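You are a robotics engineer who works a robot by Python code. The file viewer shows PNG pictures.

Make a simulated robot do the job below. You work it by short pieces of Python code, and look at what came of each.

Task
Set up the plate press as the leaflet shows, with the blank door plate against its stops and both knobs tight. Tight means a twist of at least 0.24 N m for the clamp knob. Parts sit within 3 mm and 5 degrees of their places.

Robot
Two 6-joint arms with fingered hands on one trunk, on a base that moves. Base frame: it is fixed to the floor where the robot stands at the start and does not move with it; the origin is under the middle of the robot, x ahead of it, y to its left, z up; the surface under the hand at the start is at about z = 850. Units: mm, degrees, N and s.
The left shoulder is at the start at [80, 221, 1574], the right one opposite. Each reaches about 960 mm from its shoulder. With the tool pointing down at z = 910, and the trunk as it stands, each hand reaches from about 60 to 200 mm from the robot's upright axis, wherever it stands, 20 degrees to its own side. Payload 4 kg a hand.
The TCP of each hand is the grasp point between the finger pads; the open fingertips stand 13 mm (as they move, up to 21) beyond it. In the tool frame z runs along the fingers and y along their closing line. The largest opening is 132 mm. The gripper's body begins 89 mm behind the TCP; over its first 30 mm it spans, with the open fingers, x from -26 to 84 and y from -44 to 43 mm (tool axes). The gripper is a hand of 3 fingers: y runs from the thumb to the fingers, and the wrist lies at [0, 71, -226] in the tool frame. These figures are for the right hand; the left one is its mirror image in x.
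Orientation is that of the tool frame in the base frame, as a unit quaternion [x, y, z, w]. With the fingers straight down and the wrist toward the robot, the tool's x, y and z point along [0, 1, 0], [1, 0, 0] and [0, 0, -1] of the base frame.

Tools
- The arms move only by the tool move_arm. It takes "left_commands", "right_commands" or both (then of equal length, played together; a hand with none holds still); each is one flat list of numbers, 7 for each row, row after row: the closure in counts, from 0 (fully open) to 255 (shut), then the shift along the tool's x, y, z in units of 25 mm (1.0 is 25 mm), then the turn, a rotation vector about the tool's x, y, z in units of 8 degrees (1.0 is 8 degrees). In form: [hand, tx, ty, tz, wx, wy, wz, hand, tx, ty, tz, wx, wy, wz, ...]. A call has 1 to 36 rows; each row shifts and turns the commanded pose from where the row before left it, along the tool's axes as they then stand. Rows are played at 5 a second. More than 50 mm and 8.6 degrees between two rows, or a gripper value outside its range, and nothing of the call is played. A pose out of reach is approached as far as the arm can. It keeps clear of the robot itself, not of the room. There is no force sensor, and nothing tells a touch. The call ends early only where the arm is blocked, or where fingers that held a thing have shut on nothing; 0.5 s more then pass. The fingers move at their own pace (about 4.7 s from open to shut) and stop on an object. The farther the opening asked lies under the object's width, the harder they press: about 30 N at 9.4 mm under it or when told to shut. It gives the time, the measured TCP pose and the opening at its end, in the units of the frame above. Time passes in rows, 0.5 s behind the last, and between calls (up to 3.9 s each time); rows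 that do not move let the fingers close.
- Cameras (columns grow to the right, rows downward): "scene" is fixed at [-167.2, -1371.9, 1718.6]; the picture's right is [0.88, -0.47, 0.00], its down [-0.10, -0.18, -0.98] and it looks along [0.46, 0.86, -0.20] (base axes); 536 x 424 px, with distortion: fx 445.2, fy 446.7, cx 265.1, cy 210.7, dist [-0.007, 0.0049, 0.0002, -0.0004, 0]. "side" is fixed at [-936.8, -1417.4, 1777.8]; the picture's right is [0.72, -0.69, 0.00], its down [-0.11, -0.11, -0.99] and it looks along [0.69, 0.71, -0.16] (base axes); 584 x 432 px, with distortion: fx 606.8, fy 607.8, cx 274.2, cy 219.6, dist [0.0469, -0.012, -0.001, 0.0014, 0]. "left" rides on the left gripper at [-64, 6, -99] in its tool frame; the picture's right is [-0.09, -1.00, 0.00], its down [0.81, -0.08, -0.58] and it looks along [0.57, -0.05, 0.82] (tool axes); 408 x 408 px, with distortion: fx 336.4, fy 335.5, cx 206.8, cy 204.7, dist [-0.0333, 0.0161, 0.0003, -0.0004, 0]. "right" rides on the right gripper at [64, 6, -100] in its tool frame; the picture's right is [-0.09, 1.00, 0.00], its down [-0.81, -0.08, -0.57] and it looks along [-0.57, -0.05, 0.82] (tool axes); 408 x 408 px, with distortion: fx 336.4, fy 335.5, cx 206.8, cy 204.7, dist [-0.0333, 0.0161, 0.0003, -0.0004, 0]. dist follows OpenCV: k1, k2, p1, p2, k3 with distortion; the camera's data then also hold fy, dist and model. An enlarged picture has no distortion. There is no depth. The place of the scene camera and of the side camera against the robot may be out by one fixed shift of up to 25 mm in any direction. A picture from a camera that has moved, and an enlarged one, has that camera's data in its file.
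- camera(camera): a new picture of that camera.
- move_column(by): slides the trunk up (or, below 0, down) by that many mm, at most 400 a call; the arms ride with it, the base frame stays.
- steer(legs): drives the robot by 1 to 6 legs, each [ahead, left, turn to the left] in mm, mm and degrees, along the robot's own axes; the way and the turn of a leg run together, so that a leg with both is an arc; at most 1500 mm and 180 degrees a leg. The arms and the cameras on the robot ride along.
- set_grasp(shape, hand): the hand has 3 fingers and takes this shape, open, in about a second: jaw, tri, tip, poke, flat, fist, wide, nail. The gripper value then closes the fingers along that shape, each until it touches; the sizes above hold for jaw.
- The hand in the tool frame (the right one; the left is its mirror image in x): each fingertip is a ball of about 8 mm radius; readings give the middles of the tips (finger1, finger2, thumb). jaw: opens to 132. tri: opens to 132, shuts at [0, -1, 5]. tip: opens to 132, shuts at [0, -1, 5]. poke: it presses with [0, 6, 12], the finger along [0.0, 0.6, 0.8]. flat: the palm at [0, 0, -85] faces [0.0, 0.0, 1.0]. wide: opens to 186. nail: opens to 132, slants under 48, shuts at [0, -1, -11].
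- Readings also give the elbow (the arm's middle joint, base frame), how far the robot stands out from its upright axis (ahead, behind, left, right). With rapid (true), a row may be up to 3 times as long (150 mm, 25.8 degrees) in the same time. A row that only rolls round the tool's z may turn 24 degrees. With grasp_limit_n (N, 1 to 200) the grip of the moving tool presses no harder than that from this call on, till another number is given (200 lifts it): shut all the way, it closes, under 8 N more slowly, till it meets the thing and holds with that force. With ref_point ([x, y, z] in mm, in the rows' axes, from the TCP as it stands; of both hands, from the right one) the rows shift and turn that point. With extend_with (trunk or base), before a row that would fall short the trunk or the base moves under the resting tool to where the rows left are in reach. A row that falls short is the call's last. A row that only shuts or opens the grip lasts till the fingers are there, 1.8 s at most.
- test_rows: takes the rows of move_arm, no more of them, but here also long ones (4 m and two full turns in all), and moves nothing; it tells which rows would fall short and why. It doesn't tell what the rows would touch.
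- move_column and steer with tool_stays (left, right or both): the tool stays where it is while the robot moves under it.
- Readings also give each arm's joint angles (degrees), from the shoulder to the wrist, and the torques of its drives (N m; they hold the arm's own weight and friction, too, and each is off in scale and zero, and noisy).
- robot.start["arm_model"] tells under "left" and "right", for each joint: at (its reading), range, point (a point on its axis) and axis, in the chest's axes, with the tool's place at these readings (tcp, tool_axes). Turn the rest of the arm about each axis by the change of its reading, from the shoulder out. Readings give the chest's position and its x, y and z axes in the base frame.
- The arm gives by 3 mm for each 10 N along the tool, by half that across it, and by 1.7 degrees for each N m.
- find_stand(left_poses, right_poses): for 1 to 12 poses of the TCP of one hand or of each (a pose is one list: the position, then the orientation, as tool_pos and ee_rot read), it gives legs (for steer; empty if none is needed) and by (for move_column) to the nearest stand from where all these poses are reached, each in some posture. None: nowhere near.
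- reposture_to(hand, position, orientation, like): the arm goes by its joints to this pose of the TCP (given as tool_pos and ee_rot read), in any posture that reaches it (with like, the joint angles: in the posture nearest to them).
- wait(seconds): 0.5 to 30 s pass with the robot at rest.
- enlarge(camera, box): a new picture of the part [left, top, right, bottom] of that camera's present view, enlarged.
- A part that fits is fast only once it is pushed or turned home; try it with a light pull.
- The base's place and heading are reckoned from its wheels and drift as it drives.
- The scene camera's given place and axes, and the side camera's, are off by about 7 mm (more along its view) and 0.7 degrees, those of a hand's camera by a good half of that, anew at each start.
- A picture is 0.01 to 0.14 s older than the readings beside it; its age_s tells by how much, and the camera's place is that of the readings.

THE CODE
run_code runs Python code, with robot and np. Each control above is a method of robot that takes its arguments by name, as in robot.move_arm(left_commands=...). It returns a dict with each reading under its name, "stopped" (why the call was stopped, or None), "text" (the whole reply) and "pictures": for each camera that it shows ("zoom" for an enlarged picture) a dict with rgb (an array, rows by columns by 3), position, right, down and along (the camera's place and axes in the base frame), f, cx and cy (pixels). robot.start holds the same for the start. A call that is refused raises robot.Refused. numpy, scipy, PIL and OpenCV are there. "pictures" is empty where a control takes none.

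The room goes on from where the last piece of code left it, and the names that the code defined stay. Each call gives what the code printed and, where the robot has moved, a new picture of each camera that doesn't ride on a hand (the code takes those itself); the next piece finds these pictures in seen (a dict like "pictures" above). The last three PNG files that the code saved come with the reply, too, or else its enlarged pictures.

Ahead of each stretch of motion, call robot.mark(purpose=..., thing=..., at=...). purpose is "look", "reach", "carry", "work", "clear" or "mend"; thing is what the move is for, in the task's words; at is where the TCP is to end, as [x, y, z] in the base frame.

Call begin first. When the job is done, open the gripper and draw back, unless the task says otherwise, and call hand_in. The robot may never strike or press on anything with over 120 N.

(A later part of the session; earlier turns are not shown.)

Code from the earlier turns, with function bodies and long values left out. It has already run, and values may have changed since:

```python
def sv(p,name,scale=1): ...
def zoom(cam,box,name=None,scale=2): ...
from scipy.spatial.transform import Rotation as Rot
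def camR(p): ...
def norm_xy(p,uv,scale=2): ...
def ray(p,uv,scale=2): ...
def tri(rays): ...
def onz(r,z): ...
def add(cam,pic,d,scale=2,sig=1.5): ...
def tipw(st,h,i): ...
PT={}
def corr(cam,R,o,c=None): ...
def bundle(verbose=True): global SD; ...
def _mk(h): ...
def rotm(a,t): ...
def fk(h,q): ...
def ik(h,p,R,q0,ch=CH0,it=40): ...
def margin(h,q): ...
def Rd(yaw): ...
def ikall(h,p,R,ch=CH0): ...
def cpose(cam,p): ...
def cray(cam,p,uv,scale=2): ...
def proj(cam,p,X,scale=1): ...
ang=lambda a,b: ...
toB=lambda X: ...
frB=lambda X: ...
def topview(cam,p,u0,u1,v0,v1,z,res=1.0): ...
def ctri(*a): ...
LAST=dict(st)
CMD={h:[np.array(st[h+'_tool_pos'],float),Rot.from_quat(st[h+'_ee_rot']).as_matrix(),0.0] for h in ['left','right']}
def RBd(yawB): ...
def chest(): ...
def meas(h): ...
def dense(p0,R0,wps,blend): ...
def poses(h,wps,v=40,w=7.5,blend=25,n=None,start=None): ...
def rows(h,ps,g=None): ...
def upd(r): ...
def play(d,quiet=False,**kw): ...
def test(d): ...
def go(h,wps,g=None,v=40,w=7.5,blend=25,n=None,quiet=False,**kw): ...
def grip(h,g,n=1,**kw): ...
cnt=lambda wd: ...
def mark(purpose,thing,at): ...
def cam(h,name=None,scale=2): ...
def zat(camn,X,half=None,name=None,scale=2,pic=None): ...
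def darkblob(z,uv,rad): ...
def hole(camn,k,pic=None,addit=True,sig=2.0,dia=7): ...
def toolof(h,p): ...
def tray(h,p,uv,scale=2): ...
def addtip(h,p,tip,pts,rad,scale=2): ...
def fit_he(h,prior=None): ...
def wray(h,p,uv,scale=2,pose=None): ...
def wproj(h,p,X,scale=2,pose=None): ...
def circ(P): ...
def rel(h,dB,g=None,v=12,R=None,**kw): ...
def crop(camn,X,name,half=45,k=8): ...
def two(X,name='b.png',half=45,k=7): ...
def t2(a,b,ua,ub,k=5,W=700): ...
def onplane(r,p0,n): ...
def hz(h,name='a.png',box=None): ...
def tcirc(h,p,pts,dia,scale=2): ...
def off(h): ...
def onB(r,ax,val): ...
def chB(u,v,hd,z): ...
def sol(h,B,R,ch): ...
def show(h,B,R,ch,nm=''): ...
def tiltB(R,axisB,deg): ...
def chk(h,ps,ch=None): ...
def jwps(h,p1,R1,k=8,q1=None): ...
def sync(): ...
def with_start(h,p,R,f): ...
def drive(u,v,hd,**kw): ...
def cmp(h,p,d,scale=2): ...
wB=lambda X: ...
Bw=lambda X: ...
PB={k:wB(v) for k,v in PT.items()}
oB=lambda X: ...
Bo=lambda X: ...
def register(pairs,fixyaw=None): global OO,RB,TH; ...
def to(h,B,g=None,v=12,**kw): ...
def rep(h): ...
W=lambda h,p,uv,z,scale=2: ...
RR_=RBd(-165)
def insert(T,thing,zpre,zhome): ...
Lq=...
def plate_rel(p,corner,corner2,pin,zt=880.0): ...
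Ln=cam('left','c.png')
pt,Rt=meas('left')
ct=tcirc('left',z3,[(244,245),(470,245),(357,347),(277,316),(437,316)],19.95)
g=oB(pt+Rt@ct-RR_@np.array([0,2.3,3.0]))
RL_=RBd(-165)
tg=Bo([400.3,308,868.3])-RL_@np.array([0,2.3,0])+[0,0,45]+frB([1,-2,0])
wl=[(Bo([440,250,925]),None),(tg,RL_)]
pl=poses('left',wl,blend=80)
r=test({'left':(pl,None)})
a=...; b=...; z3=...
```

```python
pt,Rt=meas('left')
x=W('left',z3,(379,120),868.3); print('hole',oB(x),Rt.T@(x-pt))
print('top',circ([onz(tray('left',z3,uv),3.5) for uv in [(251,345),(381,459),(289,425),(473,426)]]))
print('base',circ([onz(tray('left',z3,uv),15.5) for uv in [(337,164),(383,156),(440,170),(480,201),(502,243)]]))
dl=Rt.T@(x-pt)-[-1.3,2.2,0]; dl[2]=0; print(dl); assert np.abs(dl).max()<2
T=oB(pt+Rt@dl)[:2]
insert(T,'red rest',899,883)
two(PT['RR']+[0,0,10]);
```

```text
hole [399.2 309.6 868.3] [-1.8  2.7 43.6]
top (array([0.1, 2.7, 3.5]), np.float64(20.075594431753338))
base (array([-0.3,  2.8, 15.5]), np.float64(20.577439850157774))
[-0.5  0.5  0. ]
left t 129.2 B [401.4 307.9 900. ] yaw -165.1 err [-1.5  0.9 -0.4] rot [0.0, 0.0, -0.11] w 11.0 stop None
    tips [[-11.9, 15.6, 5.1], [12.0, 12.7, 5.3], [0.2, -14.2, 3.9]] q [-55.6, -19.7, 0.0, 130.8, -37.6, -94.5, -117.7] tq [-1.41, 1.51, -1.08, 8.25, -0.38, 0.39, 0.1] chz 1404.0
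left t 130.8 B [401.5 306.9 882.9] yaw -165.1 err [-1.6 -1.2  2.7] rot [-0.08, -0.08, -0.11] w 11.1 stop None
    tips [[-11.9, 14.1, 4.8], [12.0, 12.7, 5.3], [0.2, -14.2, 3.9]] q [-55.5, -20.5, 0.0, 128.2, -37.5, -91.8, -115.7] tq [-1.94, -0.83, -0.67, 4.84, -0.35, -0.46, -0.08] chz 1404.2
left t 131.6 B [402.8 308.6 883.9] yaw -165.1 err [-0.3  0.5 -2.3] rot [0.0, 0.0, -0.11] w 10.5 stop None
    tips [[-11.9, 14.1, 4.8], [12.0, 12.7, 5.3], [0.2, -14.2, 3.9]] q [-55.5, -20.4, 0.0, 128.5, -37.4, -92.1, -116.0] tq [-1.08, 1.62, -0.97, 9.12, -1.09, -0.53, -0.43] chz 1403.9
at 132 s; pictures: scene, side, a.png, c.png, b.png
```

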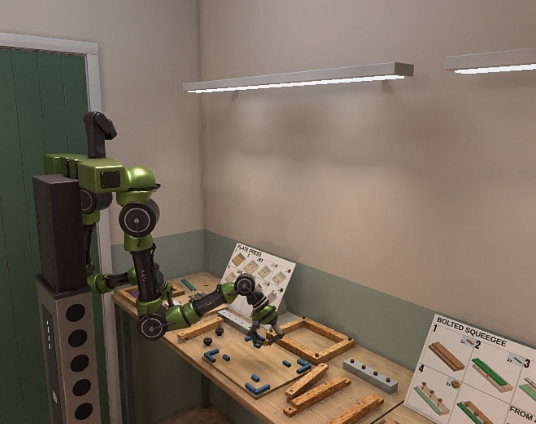

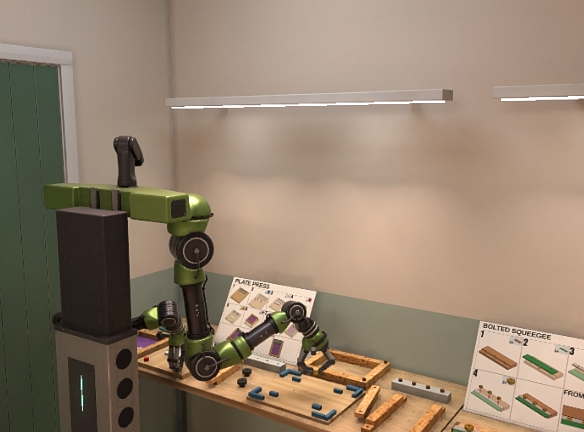

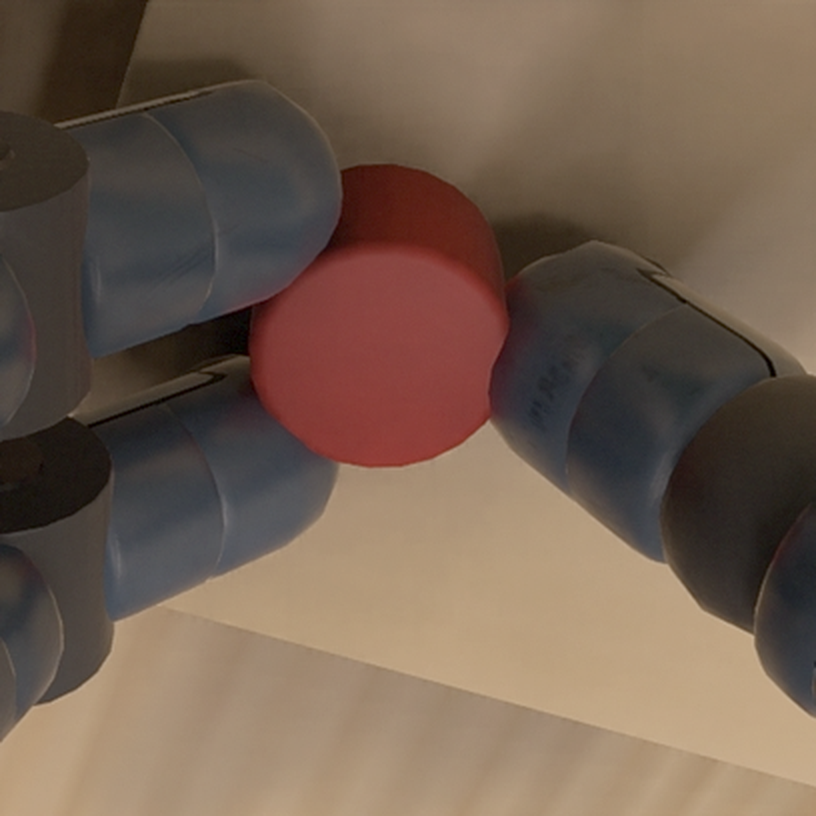

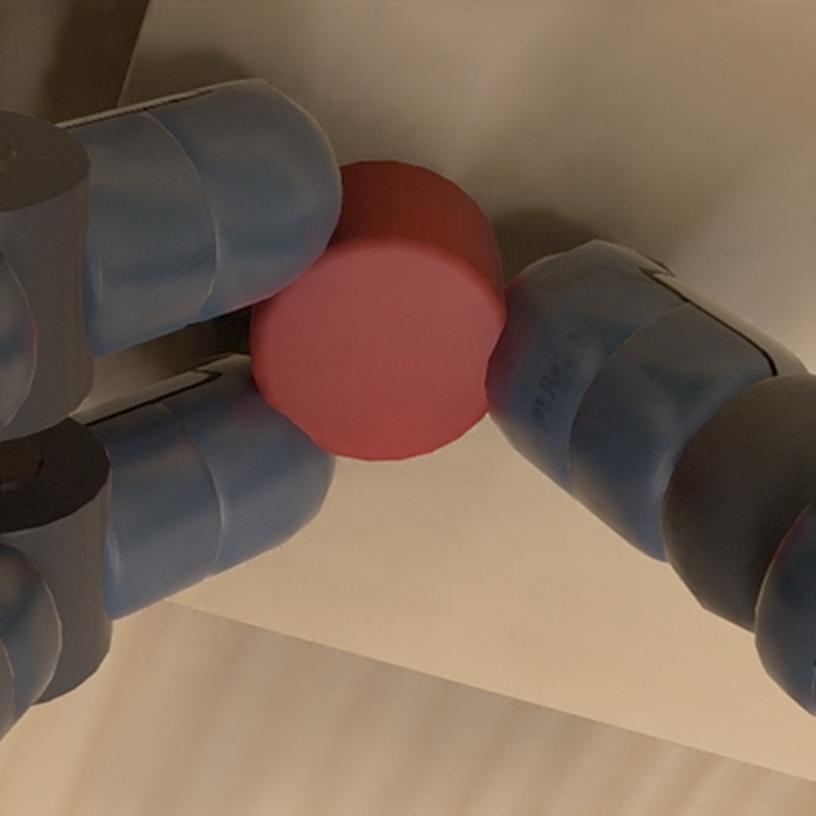

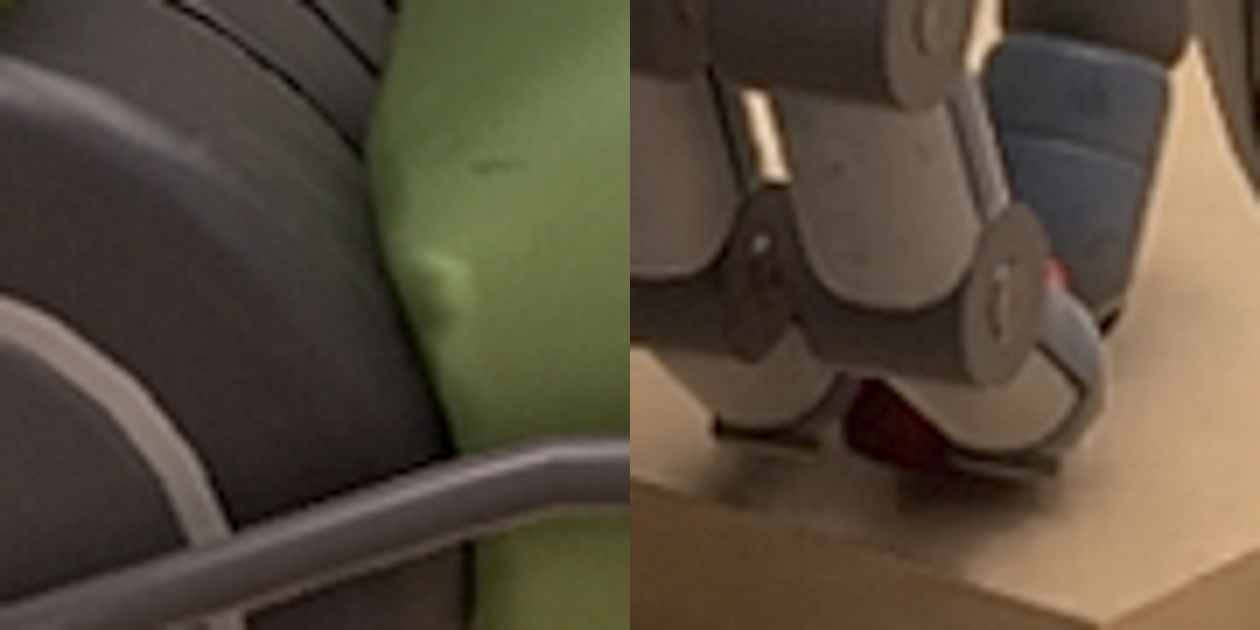

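```python
mark('clear','red rest',Bo([*T,920]))
grip('left',cnt(27),1,quiet=True)
rel('left',[6,6,32],v=20,quiet=True)
mark('reach','yellow spacer',Bo([795,595,849]))
upd(robot.set_grasp(shape='nail',hand='left')); CMD['left'][2]=0
def yawof(R): y=toB(R[:,1]); return np.degrees(np.arctan2(y[1],y[0]))
def withyaw(R,yaw): return Rot.from_euler('z',yaw-yawof(R),degrees=True).as_matrix()@R
RY1=RBd(-120); RS=withyaw(CMD['right'][1],170)
tgl=Bo(PB['Y1'])-RY1@np.array([0,2,0])+[0,0,22]
wl=[(Bo([560,520,935]),RBd(-135)),(Bo([740,590,915]),RY1),(tgl,RY1)]
tgr=Bo([632,331,938])-RS@np.array([0,2,0])
wr=[(Bo([560,150,950]),withyaw(RS,155)),(tgr,RS)]
pl=poses('left',wl,blend=60); pr=poses('right',wr,blend=100)
pr=[tuple(CMD['right'][:2])]*2+pr; pl=pl+[pl[-1]]*(len(pr)-len(pl)); print(len(pl),len(pr))
d={'left':(pl,cnt(28)),'right':(pr,None)}
for h in d: chk(h,d[h][0])
r=test(d)
if 'every row' in r['text']:
    play(d)
    z3=hz('left','a.png'); zr=hz('right','c.png'); a,b=two(PT['SRt'])
```

```text
18 18
left [14, 13, 14, 15, 16, 18, 22, 25, 26, 27, 29, 30, 34, 39, 41, 41, 41, 41] [   5.   31.   66.  -33.  -74. -122.]
right [16, 16, 17, 18, 20, 20, 19, 18, 18, 19, 20, 23, 26, 27, 28, 29, 31, 32] [ -38.   16.   99.  -28.  -83. -136.]
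every row is in reach
left fingertips at the last pose, as now bent (base frame): [[621.0, 686.0, 874.0], [643.0, 678.0, 875.0], [676.0, 822.0, 875.0]]
right fingertips at the last pose, as now bent (base frame): [[538.0, 444.0, 950.0], [537.0, 468.0, 951.0], [568.0, 458.0, 952.0]]
left t 139.9 B [795.4 594.1 879.8] yaw -120.0 err [-1.5 -0.7 -0.5] rot [-0.3, -0.13, 0.0] w 27.9 stop None
    tips [[-12.1, 21.8, -11.8], [11.8, 21.8, -11.0], [0.3, -22.4, -12.3]] q [4.8, 29.5, 0.0, 68.9, -33.1, -75.4, -122.2] tq [-1.33, 18.43, -1.06, 8.58, -0.35, 0.37, 0.04] chz 1403.6
right t 139.9 B [632.6 331.8 939.6] yaw 170.1 err [-1.3  1.2  1.6] rot [-0.06, -0.44, 0.05] w 13.9 stop None
    tips [[12.1, 14.9, -10.7], [-11.3, 15.3, -10.2], [0.0, -15.7, -11.8]] q [-38.8, 14.7, 0.0, 100.8, -28.4, -84.0, -136.0] tq [-1.18, 13.53, 0.38, 7.96, -0.27, 0.52, 0.29] chz 1403.6
at 140 s; pictures: scene, side, a.png, c.png, b.png
```

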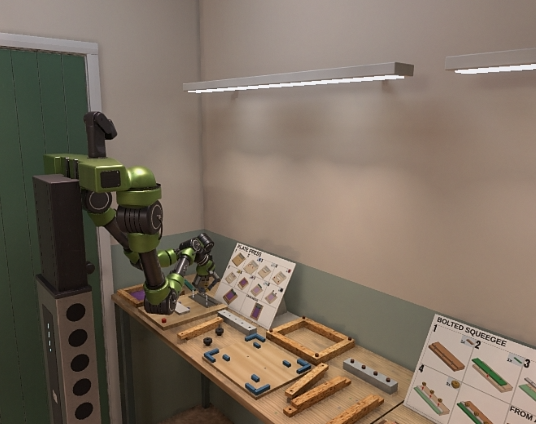

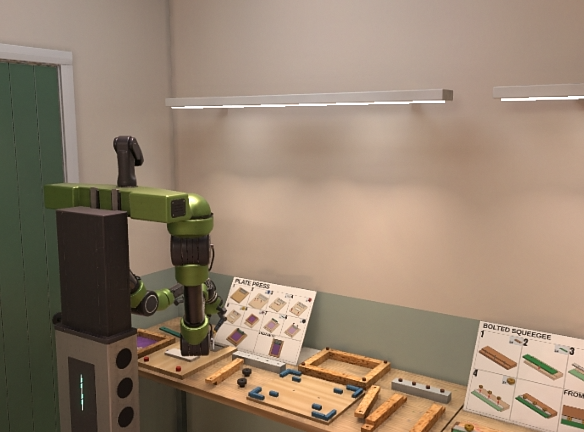

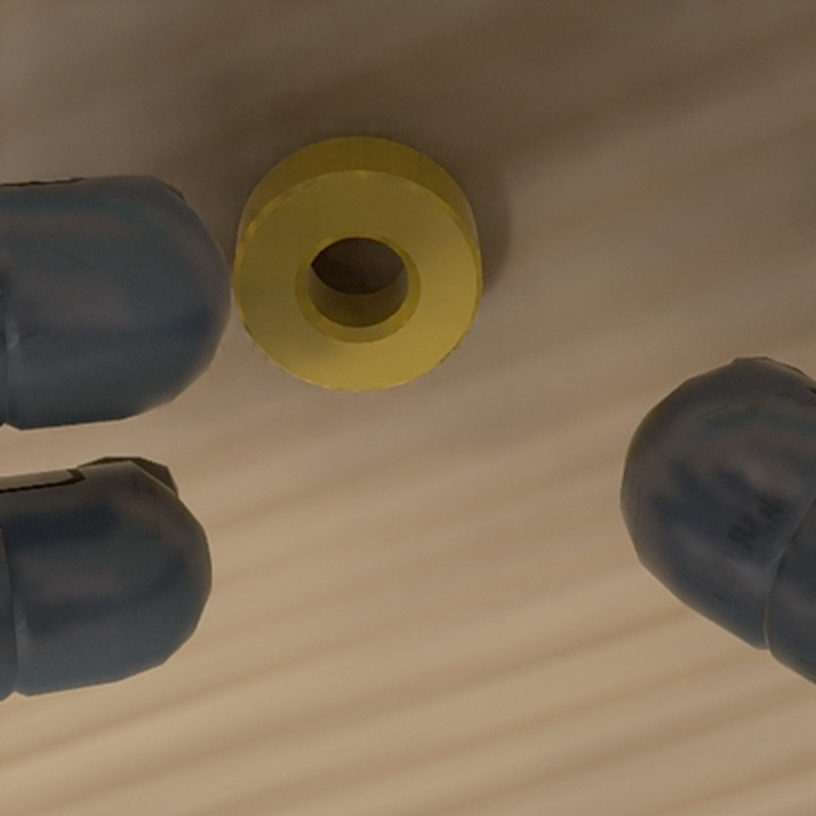

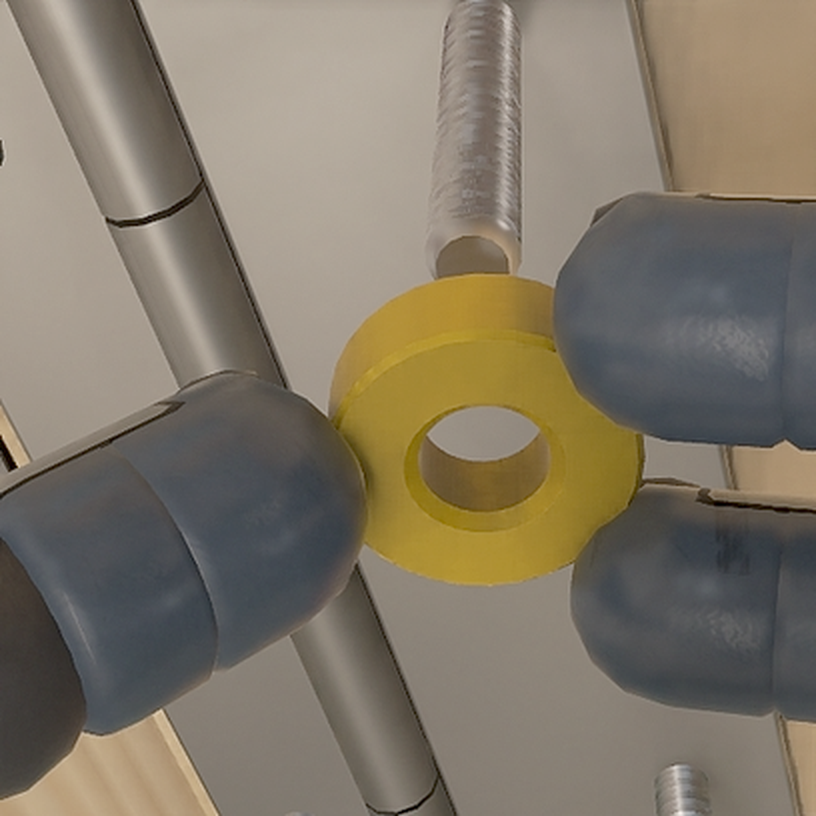

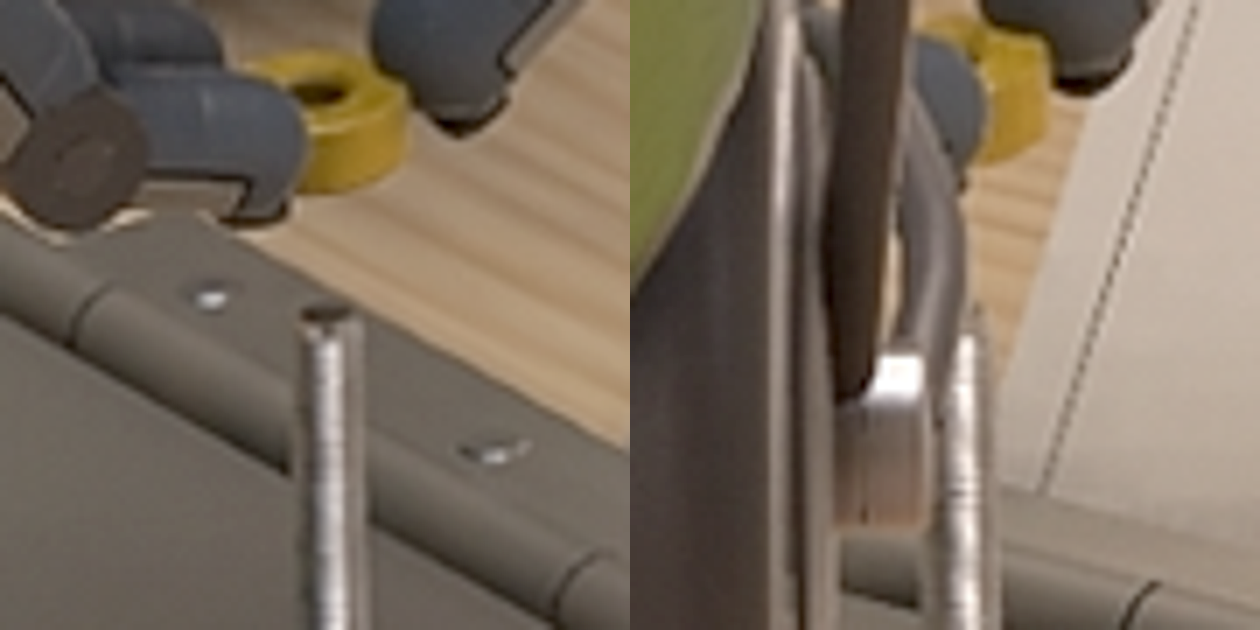

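```python
pt,Rt=meas('right')
ring=tcirc('right',zr,[(643,465),(485,585),(368,545),(572,568),(425,577),(340,430),(480,334)],22.0); print('ring top',ring,oB(pt+Rt@ring))
for zz in (-9,-8): print(oB(pt+Rt@onz(tray('right',zr,(485,469)),zz)))
for zz in (921.5,922.5,923.5):
    s=W('right',zr,(473,267),zz); print('stud',oB(s), np.linalg.norm(W('right',zr,(426,255),zz-1)-W('right',zr,(521,255),zz-1)))
print('base',oB(W('right',zr,(483,28),873.8)),oB(W('right',zr,(681,780),873.8)))
o,d=cray('scene',a,(327,314),7); dv=wB(d)[:2]; dv/=np.linalg.norm(dv); lat=np.array([dv[1],-dv[0]])
x1=wB(onz((o,d),922.7)); x2=wB(onz(cray('scene',a,(316,89),7),948)); print(x1,x2,(x2-x1)[:2]@lat)
pl_,Rl=meas('left')
cl=tcirc('left',z3,[(233,285),(482,285),(357,391),(268,357),(447,357)],22.0); print(cl,oB(pl_+Rl@cl))
print(oB(circ([W('left',z3,uv,857.8) for uv in [(233,285),(482,285),(357,391),(268,357),(447,357)]])[0]))
```

```text
ring top [-1.1  1.7 -8. ] [630.9 332.9 947.5]
[630.9 332.1 948.6]
[631.1 332.9 947.6]
stud [632.1 331.4 921.5] 7.972098641239403
stud [631.9 330.9 922.5] 7.904171510914493
stud [631.8 330.3 923.5] 7.83624438058947
base [631.7 330.4 873.8] [633.2 453.2 873.8]
[633.5 335.1 922.7] [634.2 337.7 948. ] -0.7449453720835368
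[ 5.1  4.2 22.9] [797.8 587.8 856.9]
[797.4 588.  857.8]
at 140 s; pictures: none, as the robot has not moved
```

```python
def rp(h,B,v=12,n=None): return poses(h,[(CMD[h][0]+frB(np.array(B,float)-oB(meas(h)[0])),None)],v=v,n=n)
Tr=oB(pt)[:2]+[0.6,-1.7]
gl=oB(Bo([797.5,588,0])-RY1@np.array([0,2,0]))
mark('carry','yellow spacer',Bo([*Tr,877]))
play({'left':(rp('left',[gl[0],gl[1],847.3],n=4),cnt(24)),'right':(rp('right',[*Tr,924],n=4),None)})
zr=hz('right','c.png')
play({'left':([tuple(CMD['left'][:2])]*6,255),'right':(rp('right',[*Tr,906],n=6),None)},grasp_limit_n=5)
z3=hz('left','a.png'); zr=hz('right','b.png')
```

```text
left t 141.2 B [799.1 592.1 848.4] yaw -120.0 err [-0.9  1.6  0.6] rot [-0.3, -0.13, 0.0] w 23.4 stop None
    tips [[-12.1, 20.1, -10.8], [10.6, 20.7, -11.1], [0.5, -21.9, -11.9]] q [4.3, 30.2, 0.0, 62.3, -34.2, -70.8, -118.4] tq [-1.68, 17.57, -1.02, 7.49, -0.28, 0.34, 0.09] chz 1403.6
right t 141.2 B [631.8 329.3 923.1] yaw 170.1 err [-2.8  0.3  0.7] rot [-0.16, -0.5, 0.13] w 13.3 stop None
    tips [[12.1, 14.9, -10.7], [-11.7, 13.8, -10.9], [0.0, -15.7, -11.8]] q [-38.6, 13.8, 0.0, 99.2, -28.4, -81.8, -135.0] tq [-1.33, 14.59, 0.39, 7.43, -0.38, 0.69, 0.35] chz 1403.6
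left t 142.8 B [800.  591.3 848.1] yaw -120.0 err [0.  0.8 0.3] rot [-0.3, -0.13, 0.0] w 14.8 stop None
    tips [[-12.1, 15.0, -11.5], [11.8, 15.4, -11.5], [0.1, -15.1, -12.3]] q [4.3, 30.2, 0.0, 62.2, -34.2, -70.7, -118.4] tq [-1.56, 18.89, -0.8, 8.17, -0.29, 0.28, 0.16] chz 1403.6
right t 142.8 B [635.  330.6 906.3] yaw 170.1 err [-1.   0.8  1. ] rot [-0.16, -0.5, 0.13] w 14.2 stop None
    tips [[12.1, 14.9, -10.7], [-12.0, 14.8, -10.5], [0.0, -15.7, -11.8]] q [-38.5, 13.4, 0.0, 96.9, -28.6, -79.4, -133.7] tq [-1.06, 13.4, 0.35, 7.37, -0.58, 0.86, 0.33] chz 1403.6
at 143 s; pictures: scene, side, c.png, a.png, b.png
```

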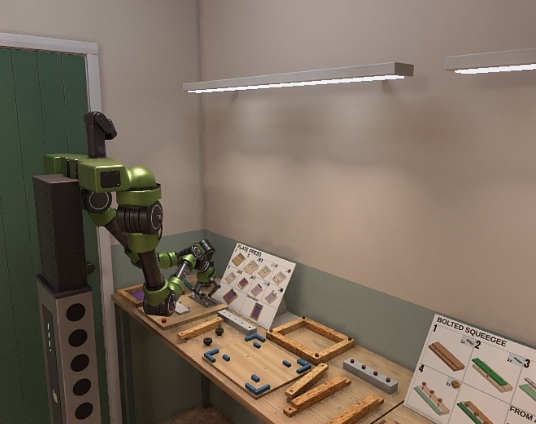

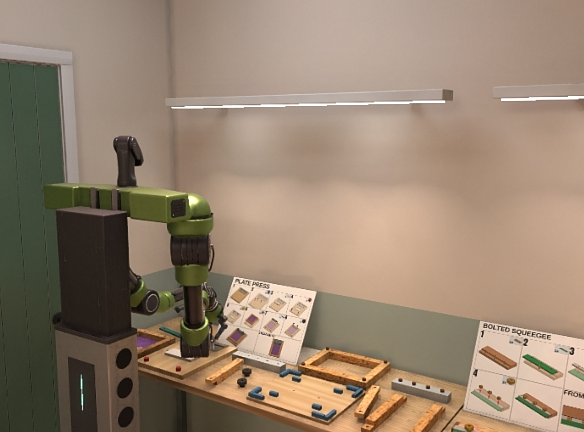

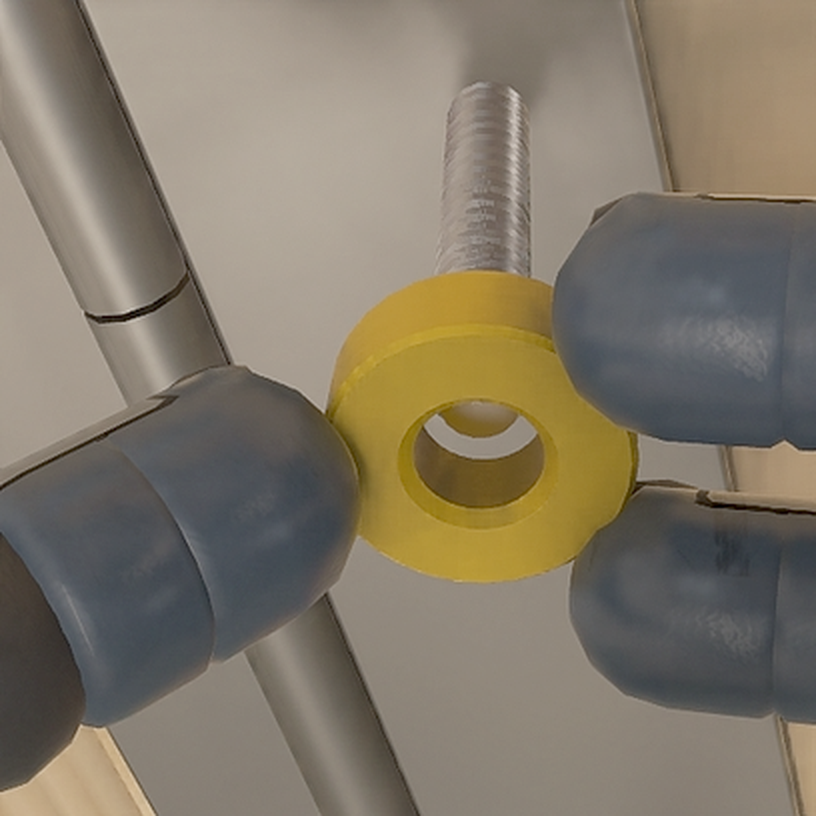

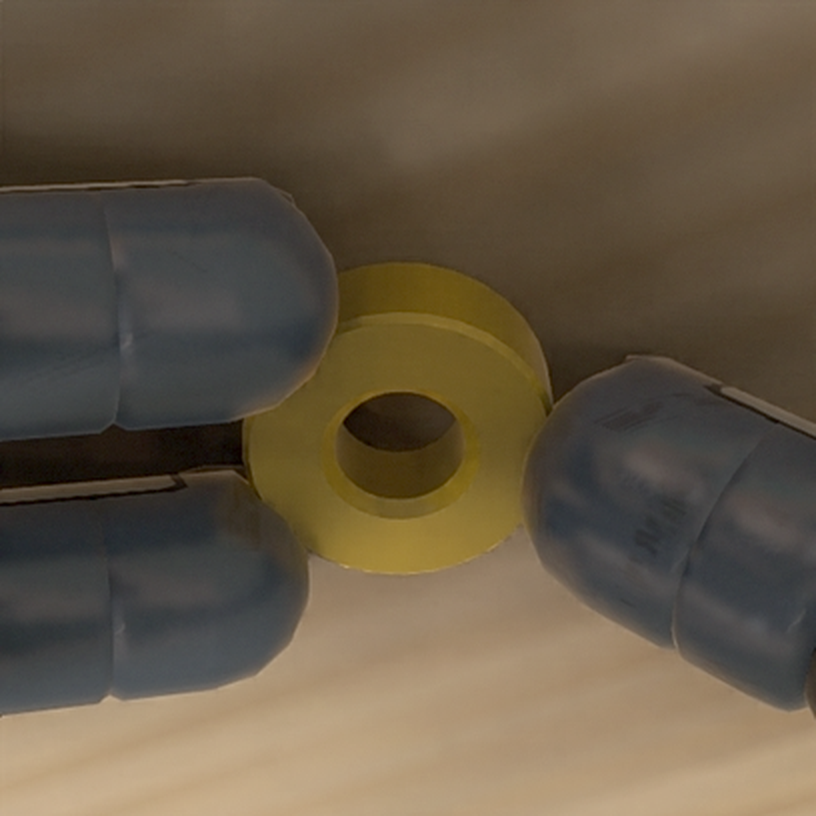

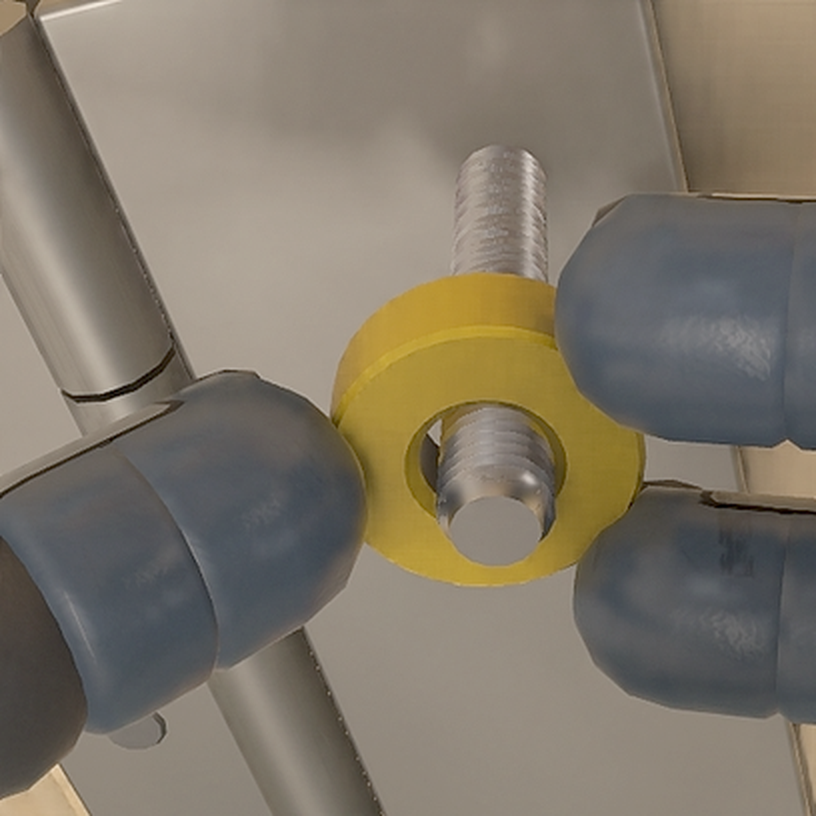

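```python
def rr(h,dB,v=12,n=None): return poses(h,[(CMD[h][0]+frB(dB),None)],v=v,n=n)
play({'left':(rr('left',[0,0,25],n=7),None),'right':(rr('right',[-1.3,0,-29],n=7),None)})
z3=hz('left','a.png'); hz('right','c.png')
mark('clear','yellow spacer',Bo([560,100,960]))
grip('right',cnt(24),1)
zr=hz('right','b.png')
```

```text
left t 144.5 B [800.  592.2 872.5] yaw -120.0 err [ 0.   1.7 -0.3] rot [-0.3, -0.13, 0.0] w 14.7 stop None
    tips [[-12.9, 13.2, -9.9], [11.8, 15.4, -11.5], [0.1, -15.1, -12.3]] q [4.4, 30.0, 0.0, 66.6, -33.4, -74.2, -121.0] tq [-1.35, 18.36, -0.95, 8.55, -0.3, 0.17, 0.06] chz 1403.6
right t 144.5 B [634.4 331.4 878.2] yaw 170.2 err [-0.4  1.6  1.9] rot [-0.06, -0.44, 0.21] w 14.0 stop None
    tips [[12.1, 14.9, -10.7], [-12.0, 14.8, -10.5], [-0.3, -15.4, -11.8]] q [-38.6, 12.5, 0.0, 93.2, -29.1, -75.4, -131.4] tq [-1.99, 13.69, 0.37, 7.78, -0.45, 0.67, 0.33] chz 1403.6
right t 145.6 B [634.2 331.6 878. ] yaw 170.2 err [-0.5  1.8  1.7] rot [-0.06, -0.44, 0.21] w 23.2 stop None
    tips [[12.6, 20.5, -11.2], [-12.6, 20.0, -11.6], [-0.2, -21.2, -12.4]] q [-38.6, 12.5, 0.0, 93.2, -29.1, -75.4, -131.4] tq [-1.71, 13.43, 0.38, 7.68, -0.39, 0.57, 0.28] chz 1403.6
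at 146 s; pictures: scene, side, a.png, c.png, b.png
```

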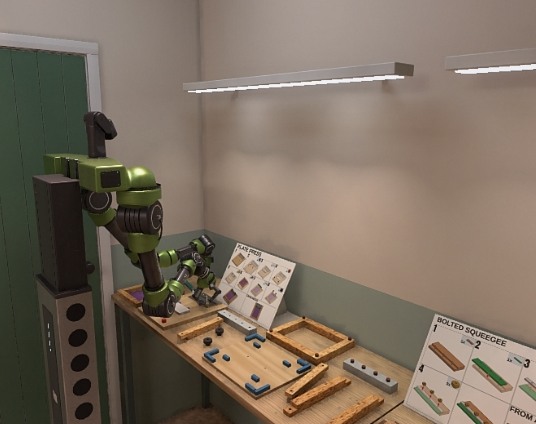

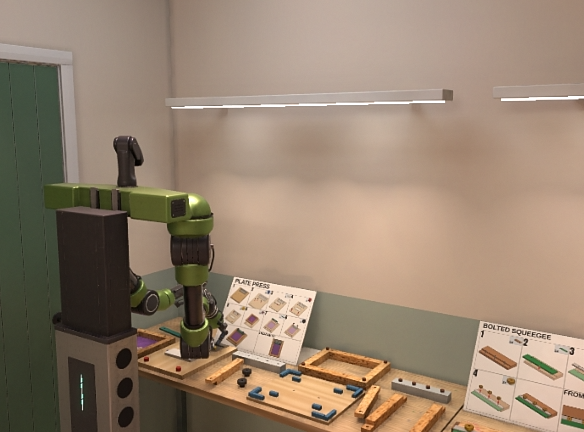

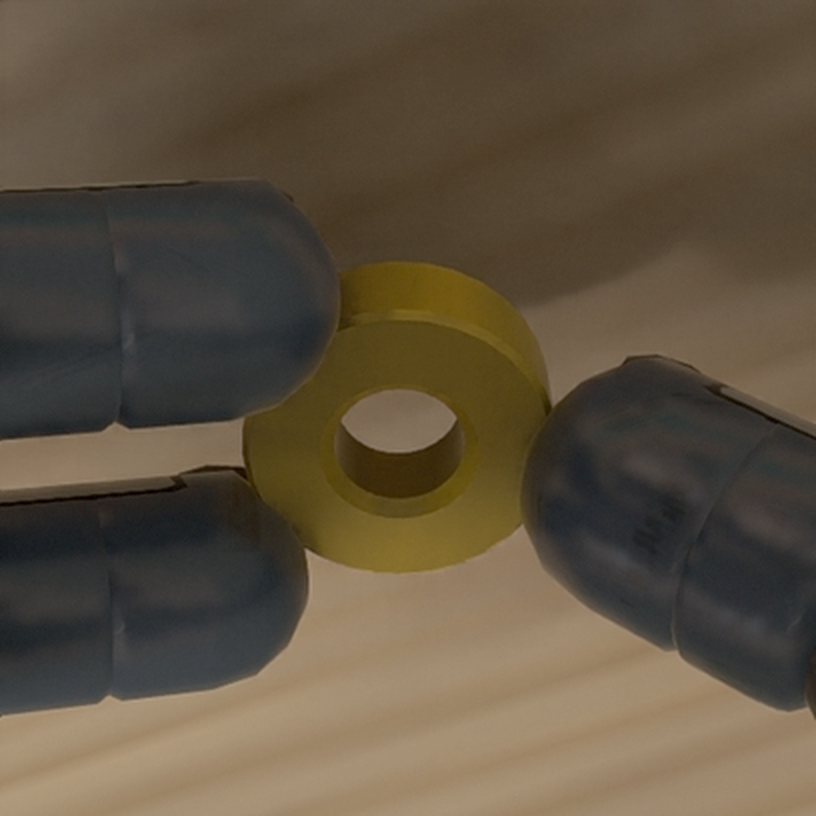

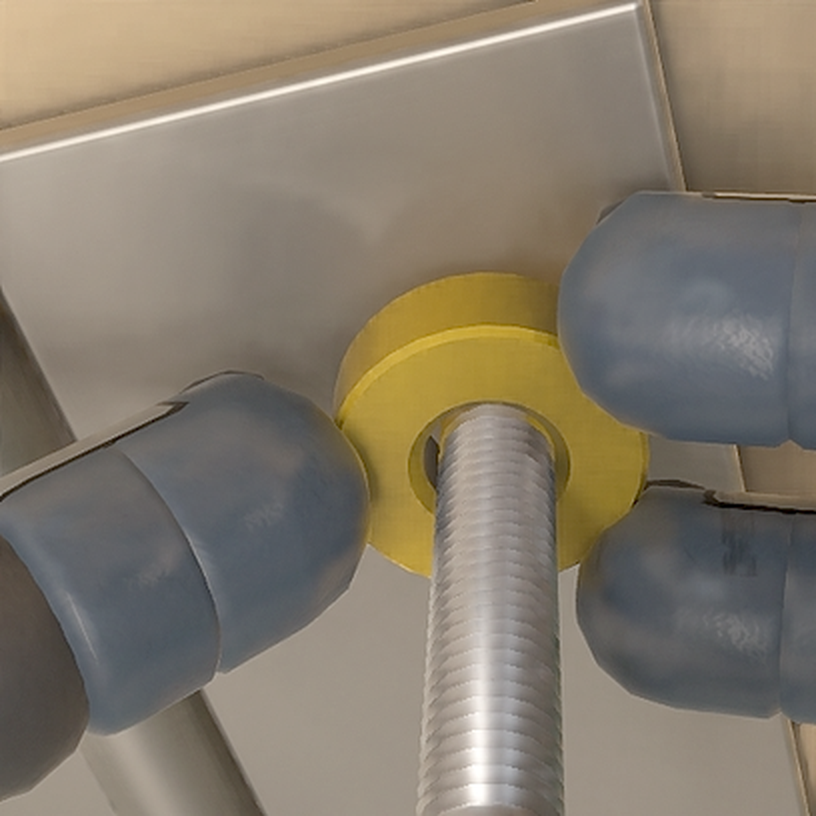

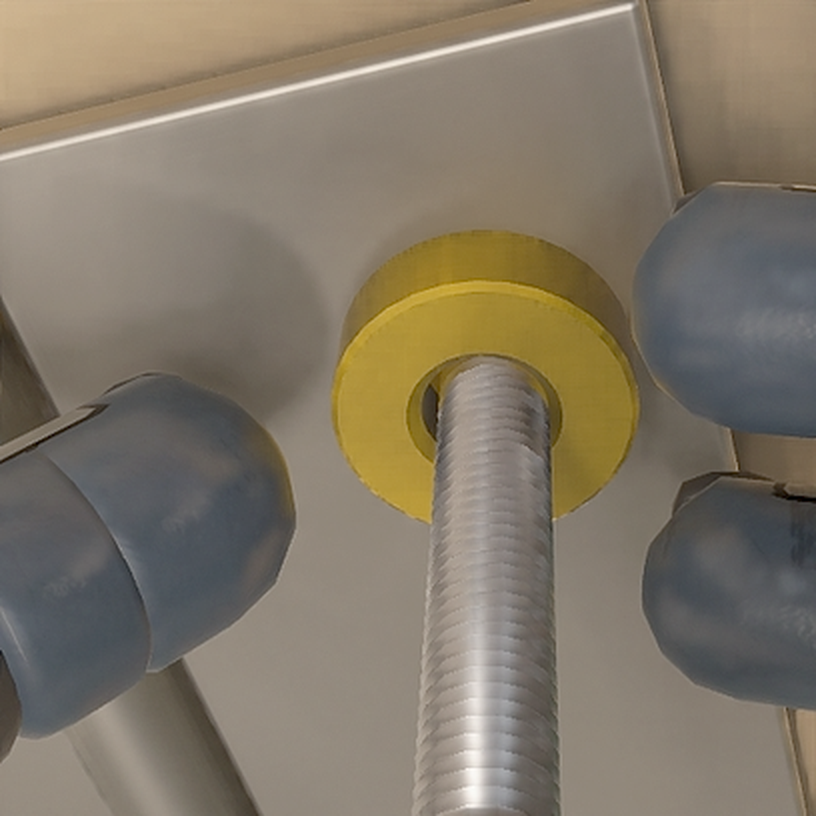

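```python
pl_,Rl=meas('left')
RINGL=tcirc('left',z3,[(243,450),(398,573),(303,548),(497,545),(345,566),(450,565),(400,312),(510,347)],22.0); print(RINGL)
RY2=RBd(-120)
tgl=Bo([632,452,938])-RY2@np.array([RINGL[0],RINGL[1],0])
wl=[(Bo([770,570,938]),None),(tgl,RY2)]
wr=[(CMD['right'][0]+[0,0,75],None),(Bo([600,50,955]),RBd(140)),(Bo([560,-270,950]),RBd(105))]
pl=poses('left',wl,v=30,blend=40); pr=poses('right',wr,blend=20)
pl=[tuple(CMD['left'][:2])]*6+pl; pl=pl+[pl[-1]]*(len(pr)-len(pl)); print(len(pl),len(pr),[oB(p[0]) for p in pr[:4]])
d={'left':(pl,None),'right':(pr,None)}
for h in d: chk(h,d[h][0])
r=test(d)
if 'every row' in r['text']:
    mark('carry','yellow spacer',tgl-[0,0,62])
    play(d)
    z3=hz('left','a.png'); a,b=two(PT['SLt'])
```

```text
[ -0.3   1.7 -10.3]
19 19 [array([634.8, 329.8, 895.5]), array([634.7, 329.7, 933.8]), array([631.6, 304.6, 951.7]), array([626.9, 266.9, 952.2])]
left [41, 41, 41, 41, 41, 41, 39, 34, 29, 26, 23, 21, 19, 16, 14, 14, 14, 14, 14] [ -14.    9.  109.  -39. -101. -120.]
right [37, 32, 28, 26, 25, 24, 23, 23, 23, 23, 23, 24, 25, 25, 26, 25, 25, 26, 26] [  35.   12.  107.  -24.  -86. -146.]
every row is in reach
left fingertips at the last pose, as now bent (base frame): [[509.0, 567.0, 948.0], [532.0, 559.0, 949.0], [530.0, 593.0, 951.0]]
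right fingertips at the last pose, as now bent (base frame): [[594.0, -132.0, 963.0], [615.0, -121.0, 964.0], [624.0, -163.0, 965.0]]
left t 150.9 B [631.3 452.7 938. ] yaw -120.0 err [-1.8 -0.6  0. ] rot [-0.19, -0.17, 0.0] w 14.8 stop None
    tips [[-12.0, 13.9, -11.3], [11.8, 15.4, -11.5], [0.1, -15.1, -12.3]] q [-13.4, 7.7, 0.0, 110.2, -38.9, -101.4, -119.6] tq [-1.77, 11.06, -1.08, 7.44, -0.52, 0.24, 0.06] chz 1404.6
right t 150.9 B [ 560.3 -268.3  953.9] yaw 104.9 err [0.3 1.7 3.9] rot [-0.34, -0.24, -0.09] w 23.7 stop None
    tips [[12.6, 20.5, -11.2], [-12.6, 20.0, -11.6], [-0.2, -21.2, -12.4]] q [35.2, 11.1, 0.0, 108.5, -24.1, -86.5, -146.3] tq [-1.53, 12.14, 0.3, 7.79, -0.29, 0.68, 0.32] chz 1404.6
at 151 s; pictures: scene, side, a.png, b.png
```

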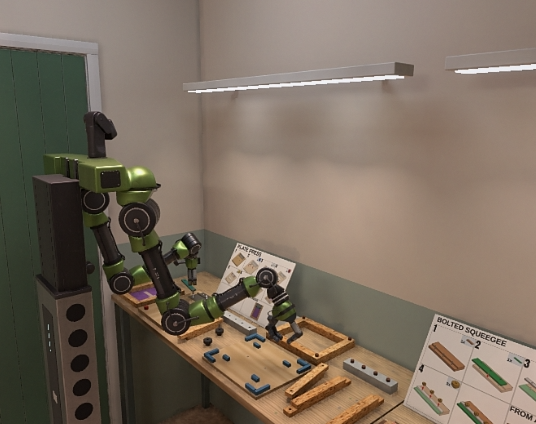

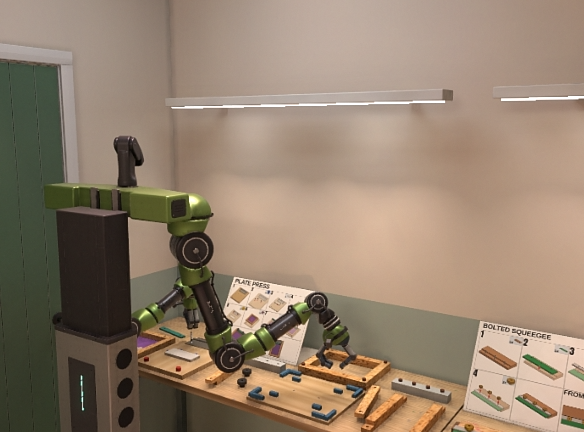

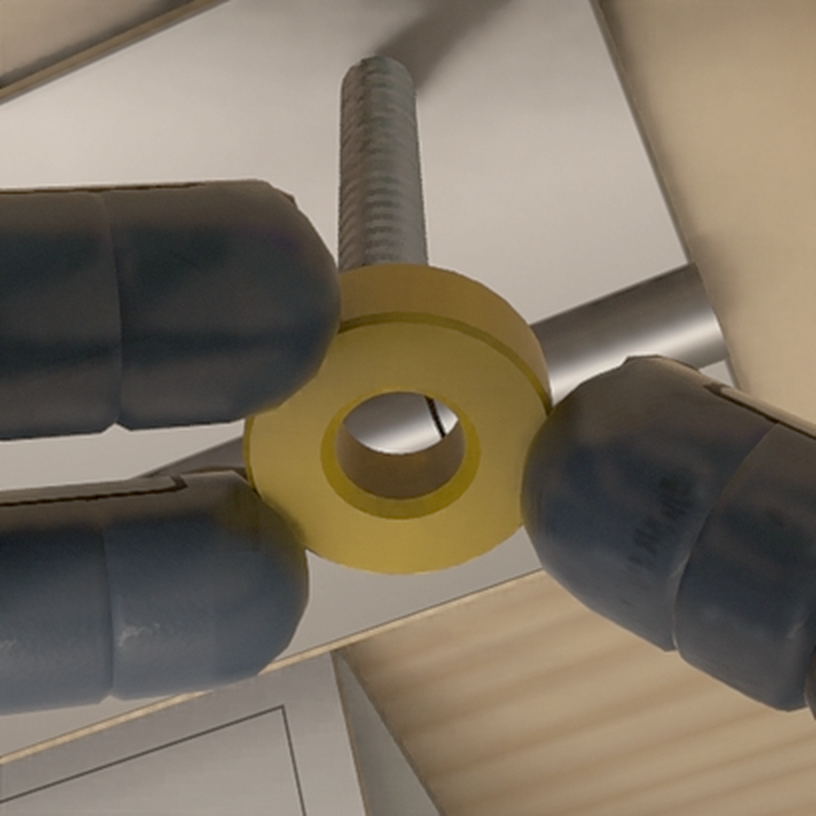

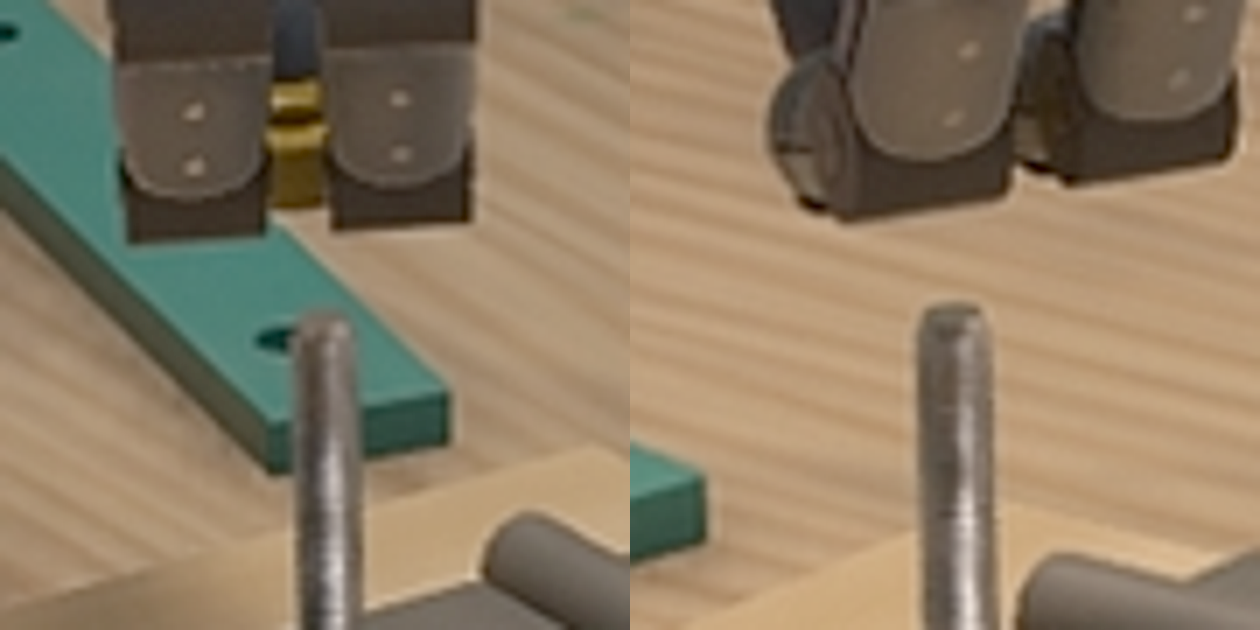

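```python
pt,Rt=meas('left')
s=W('left',z3,(378,89),873.8); print(oB(s),Rt.T@(s-pt))
x=onplane(tray('left',z3,(383,262)),np.array([2.8,0,0]),np.array([1.,0,0])); print(x)
dl=np.array([2.9,x[1],0])-[RINGL[0],RINGL[1],0]
T=oB(pt+Rt@dl)[:2]; print(T)
to('left',[*T,923],v=8)
z3=hz('left','a.png'); a,b=two(PT['SLt'])
```

```text
[633.2 449.  873.8] [ 3.2  2.1 64.2]
[ 2.8  2.1 23.3]
[633.8 450.7]
left t 152.1 B [633.4 451.2 923.7] yaw -120.0 err [-2.2 -0.1  0.7] rot [-0.26, -0.02, 0.0] w 14.8 stop None
    tips [[-12.0, 13.9, -11.3], [11.8, 15.4, -11.5], [0.1, -15.1, -12.3]] q [-13.6, 7.5, 0.0, 108.0, -38.7, -99.5, -118.0] tq [-1.9, 10.6, -0.66, 8.25, -0.52, 0.38, 0.15] chz 1404.6
at 152 s; pictures: scene, side, a.png, b.png
```

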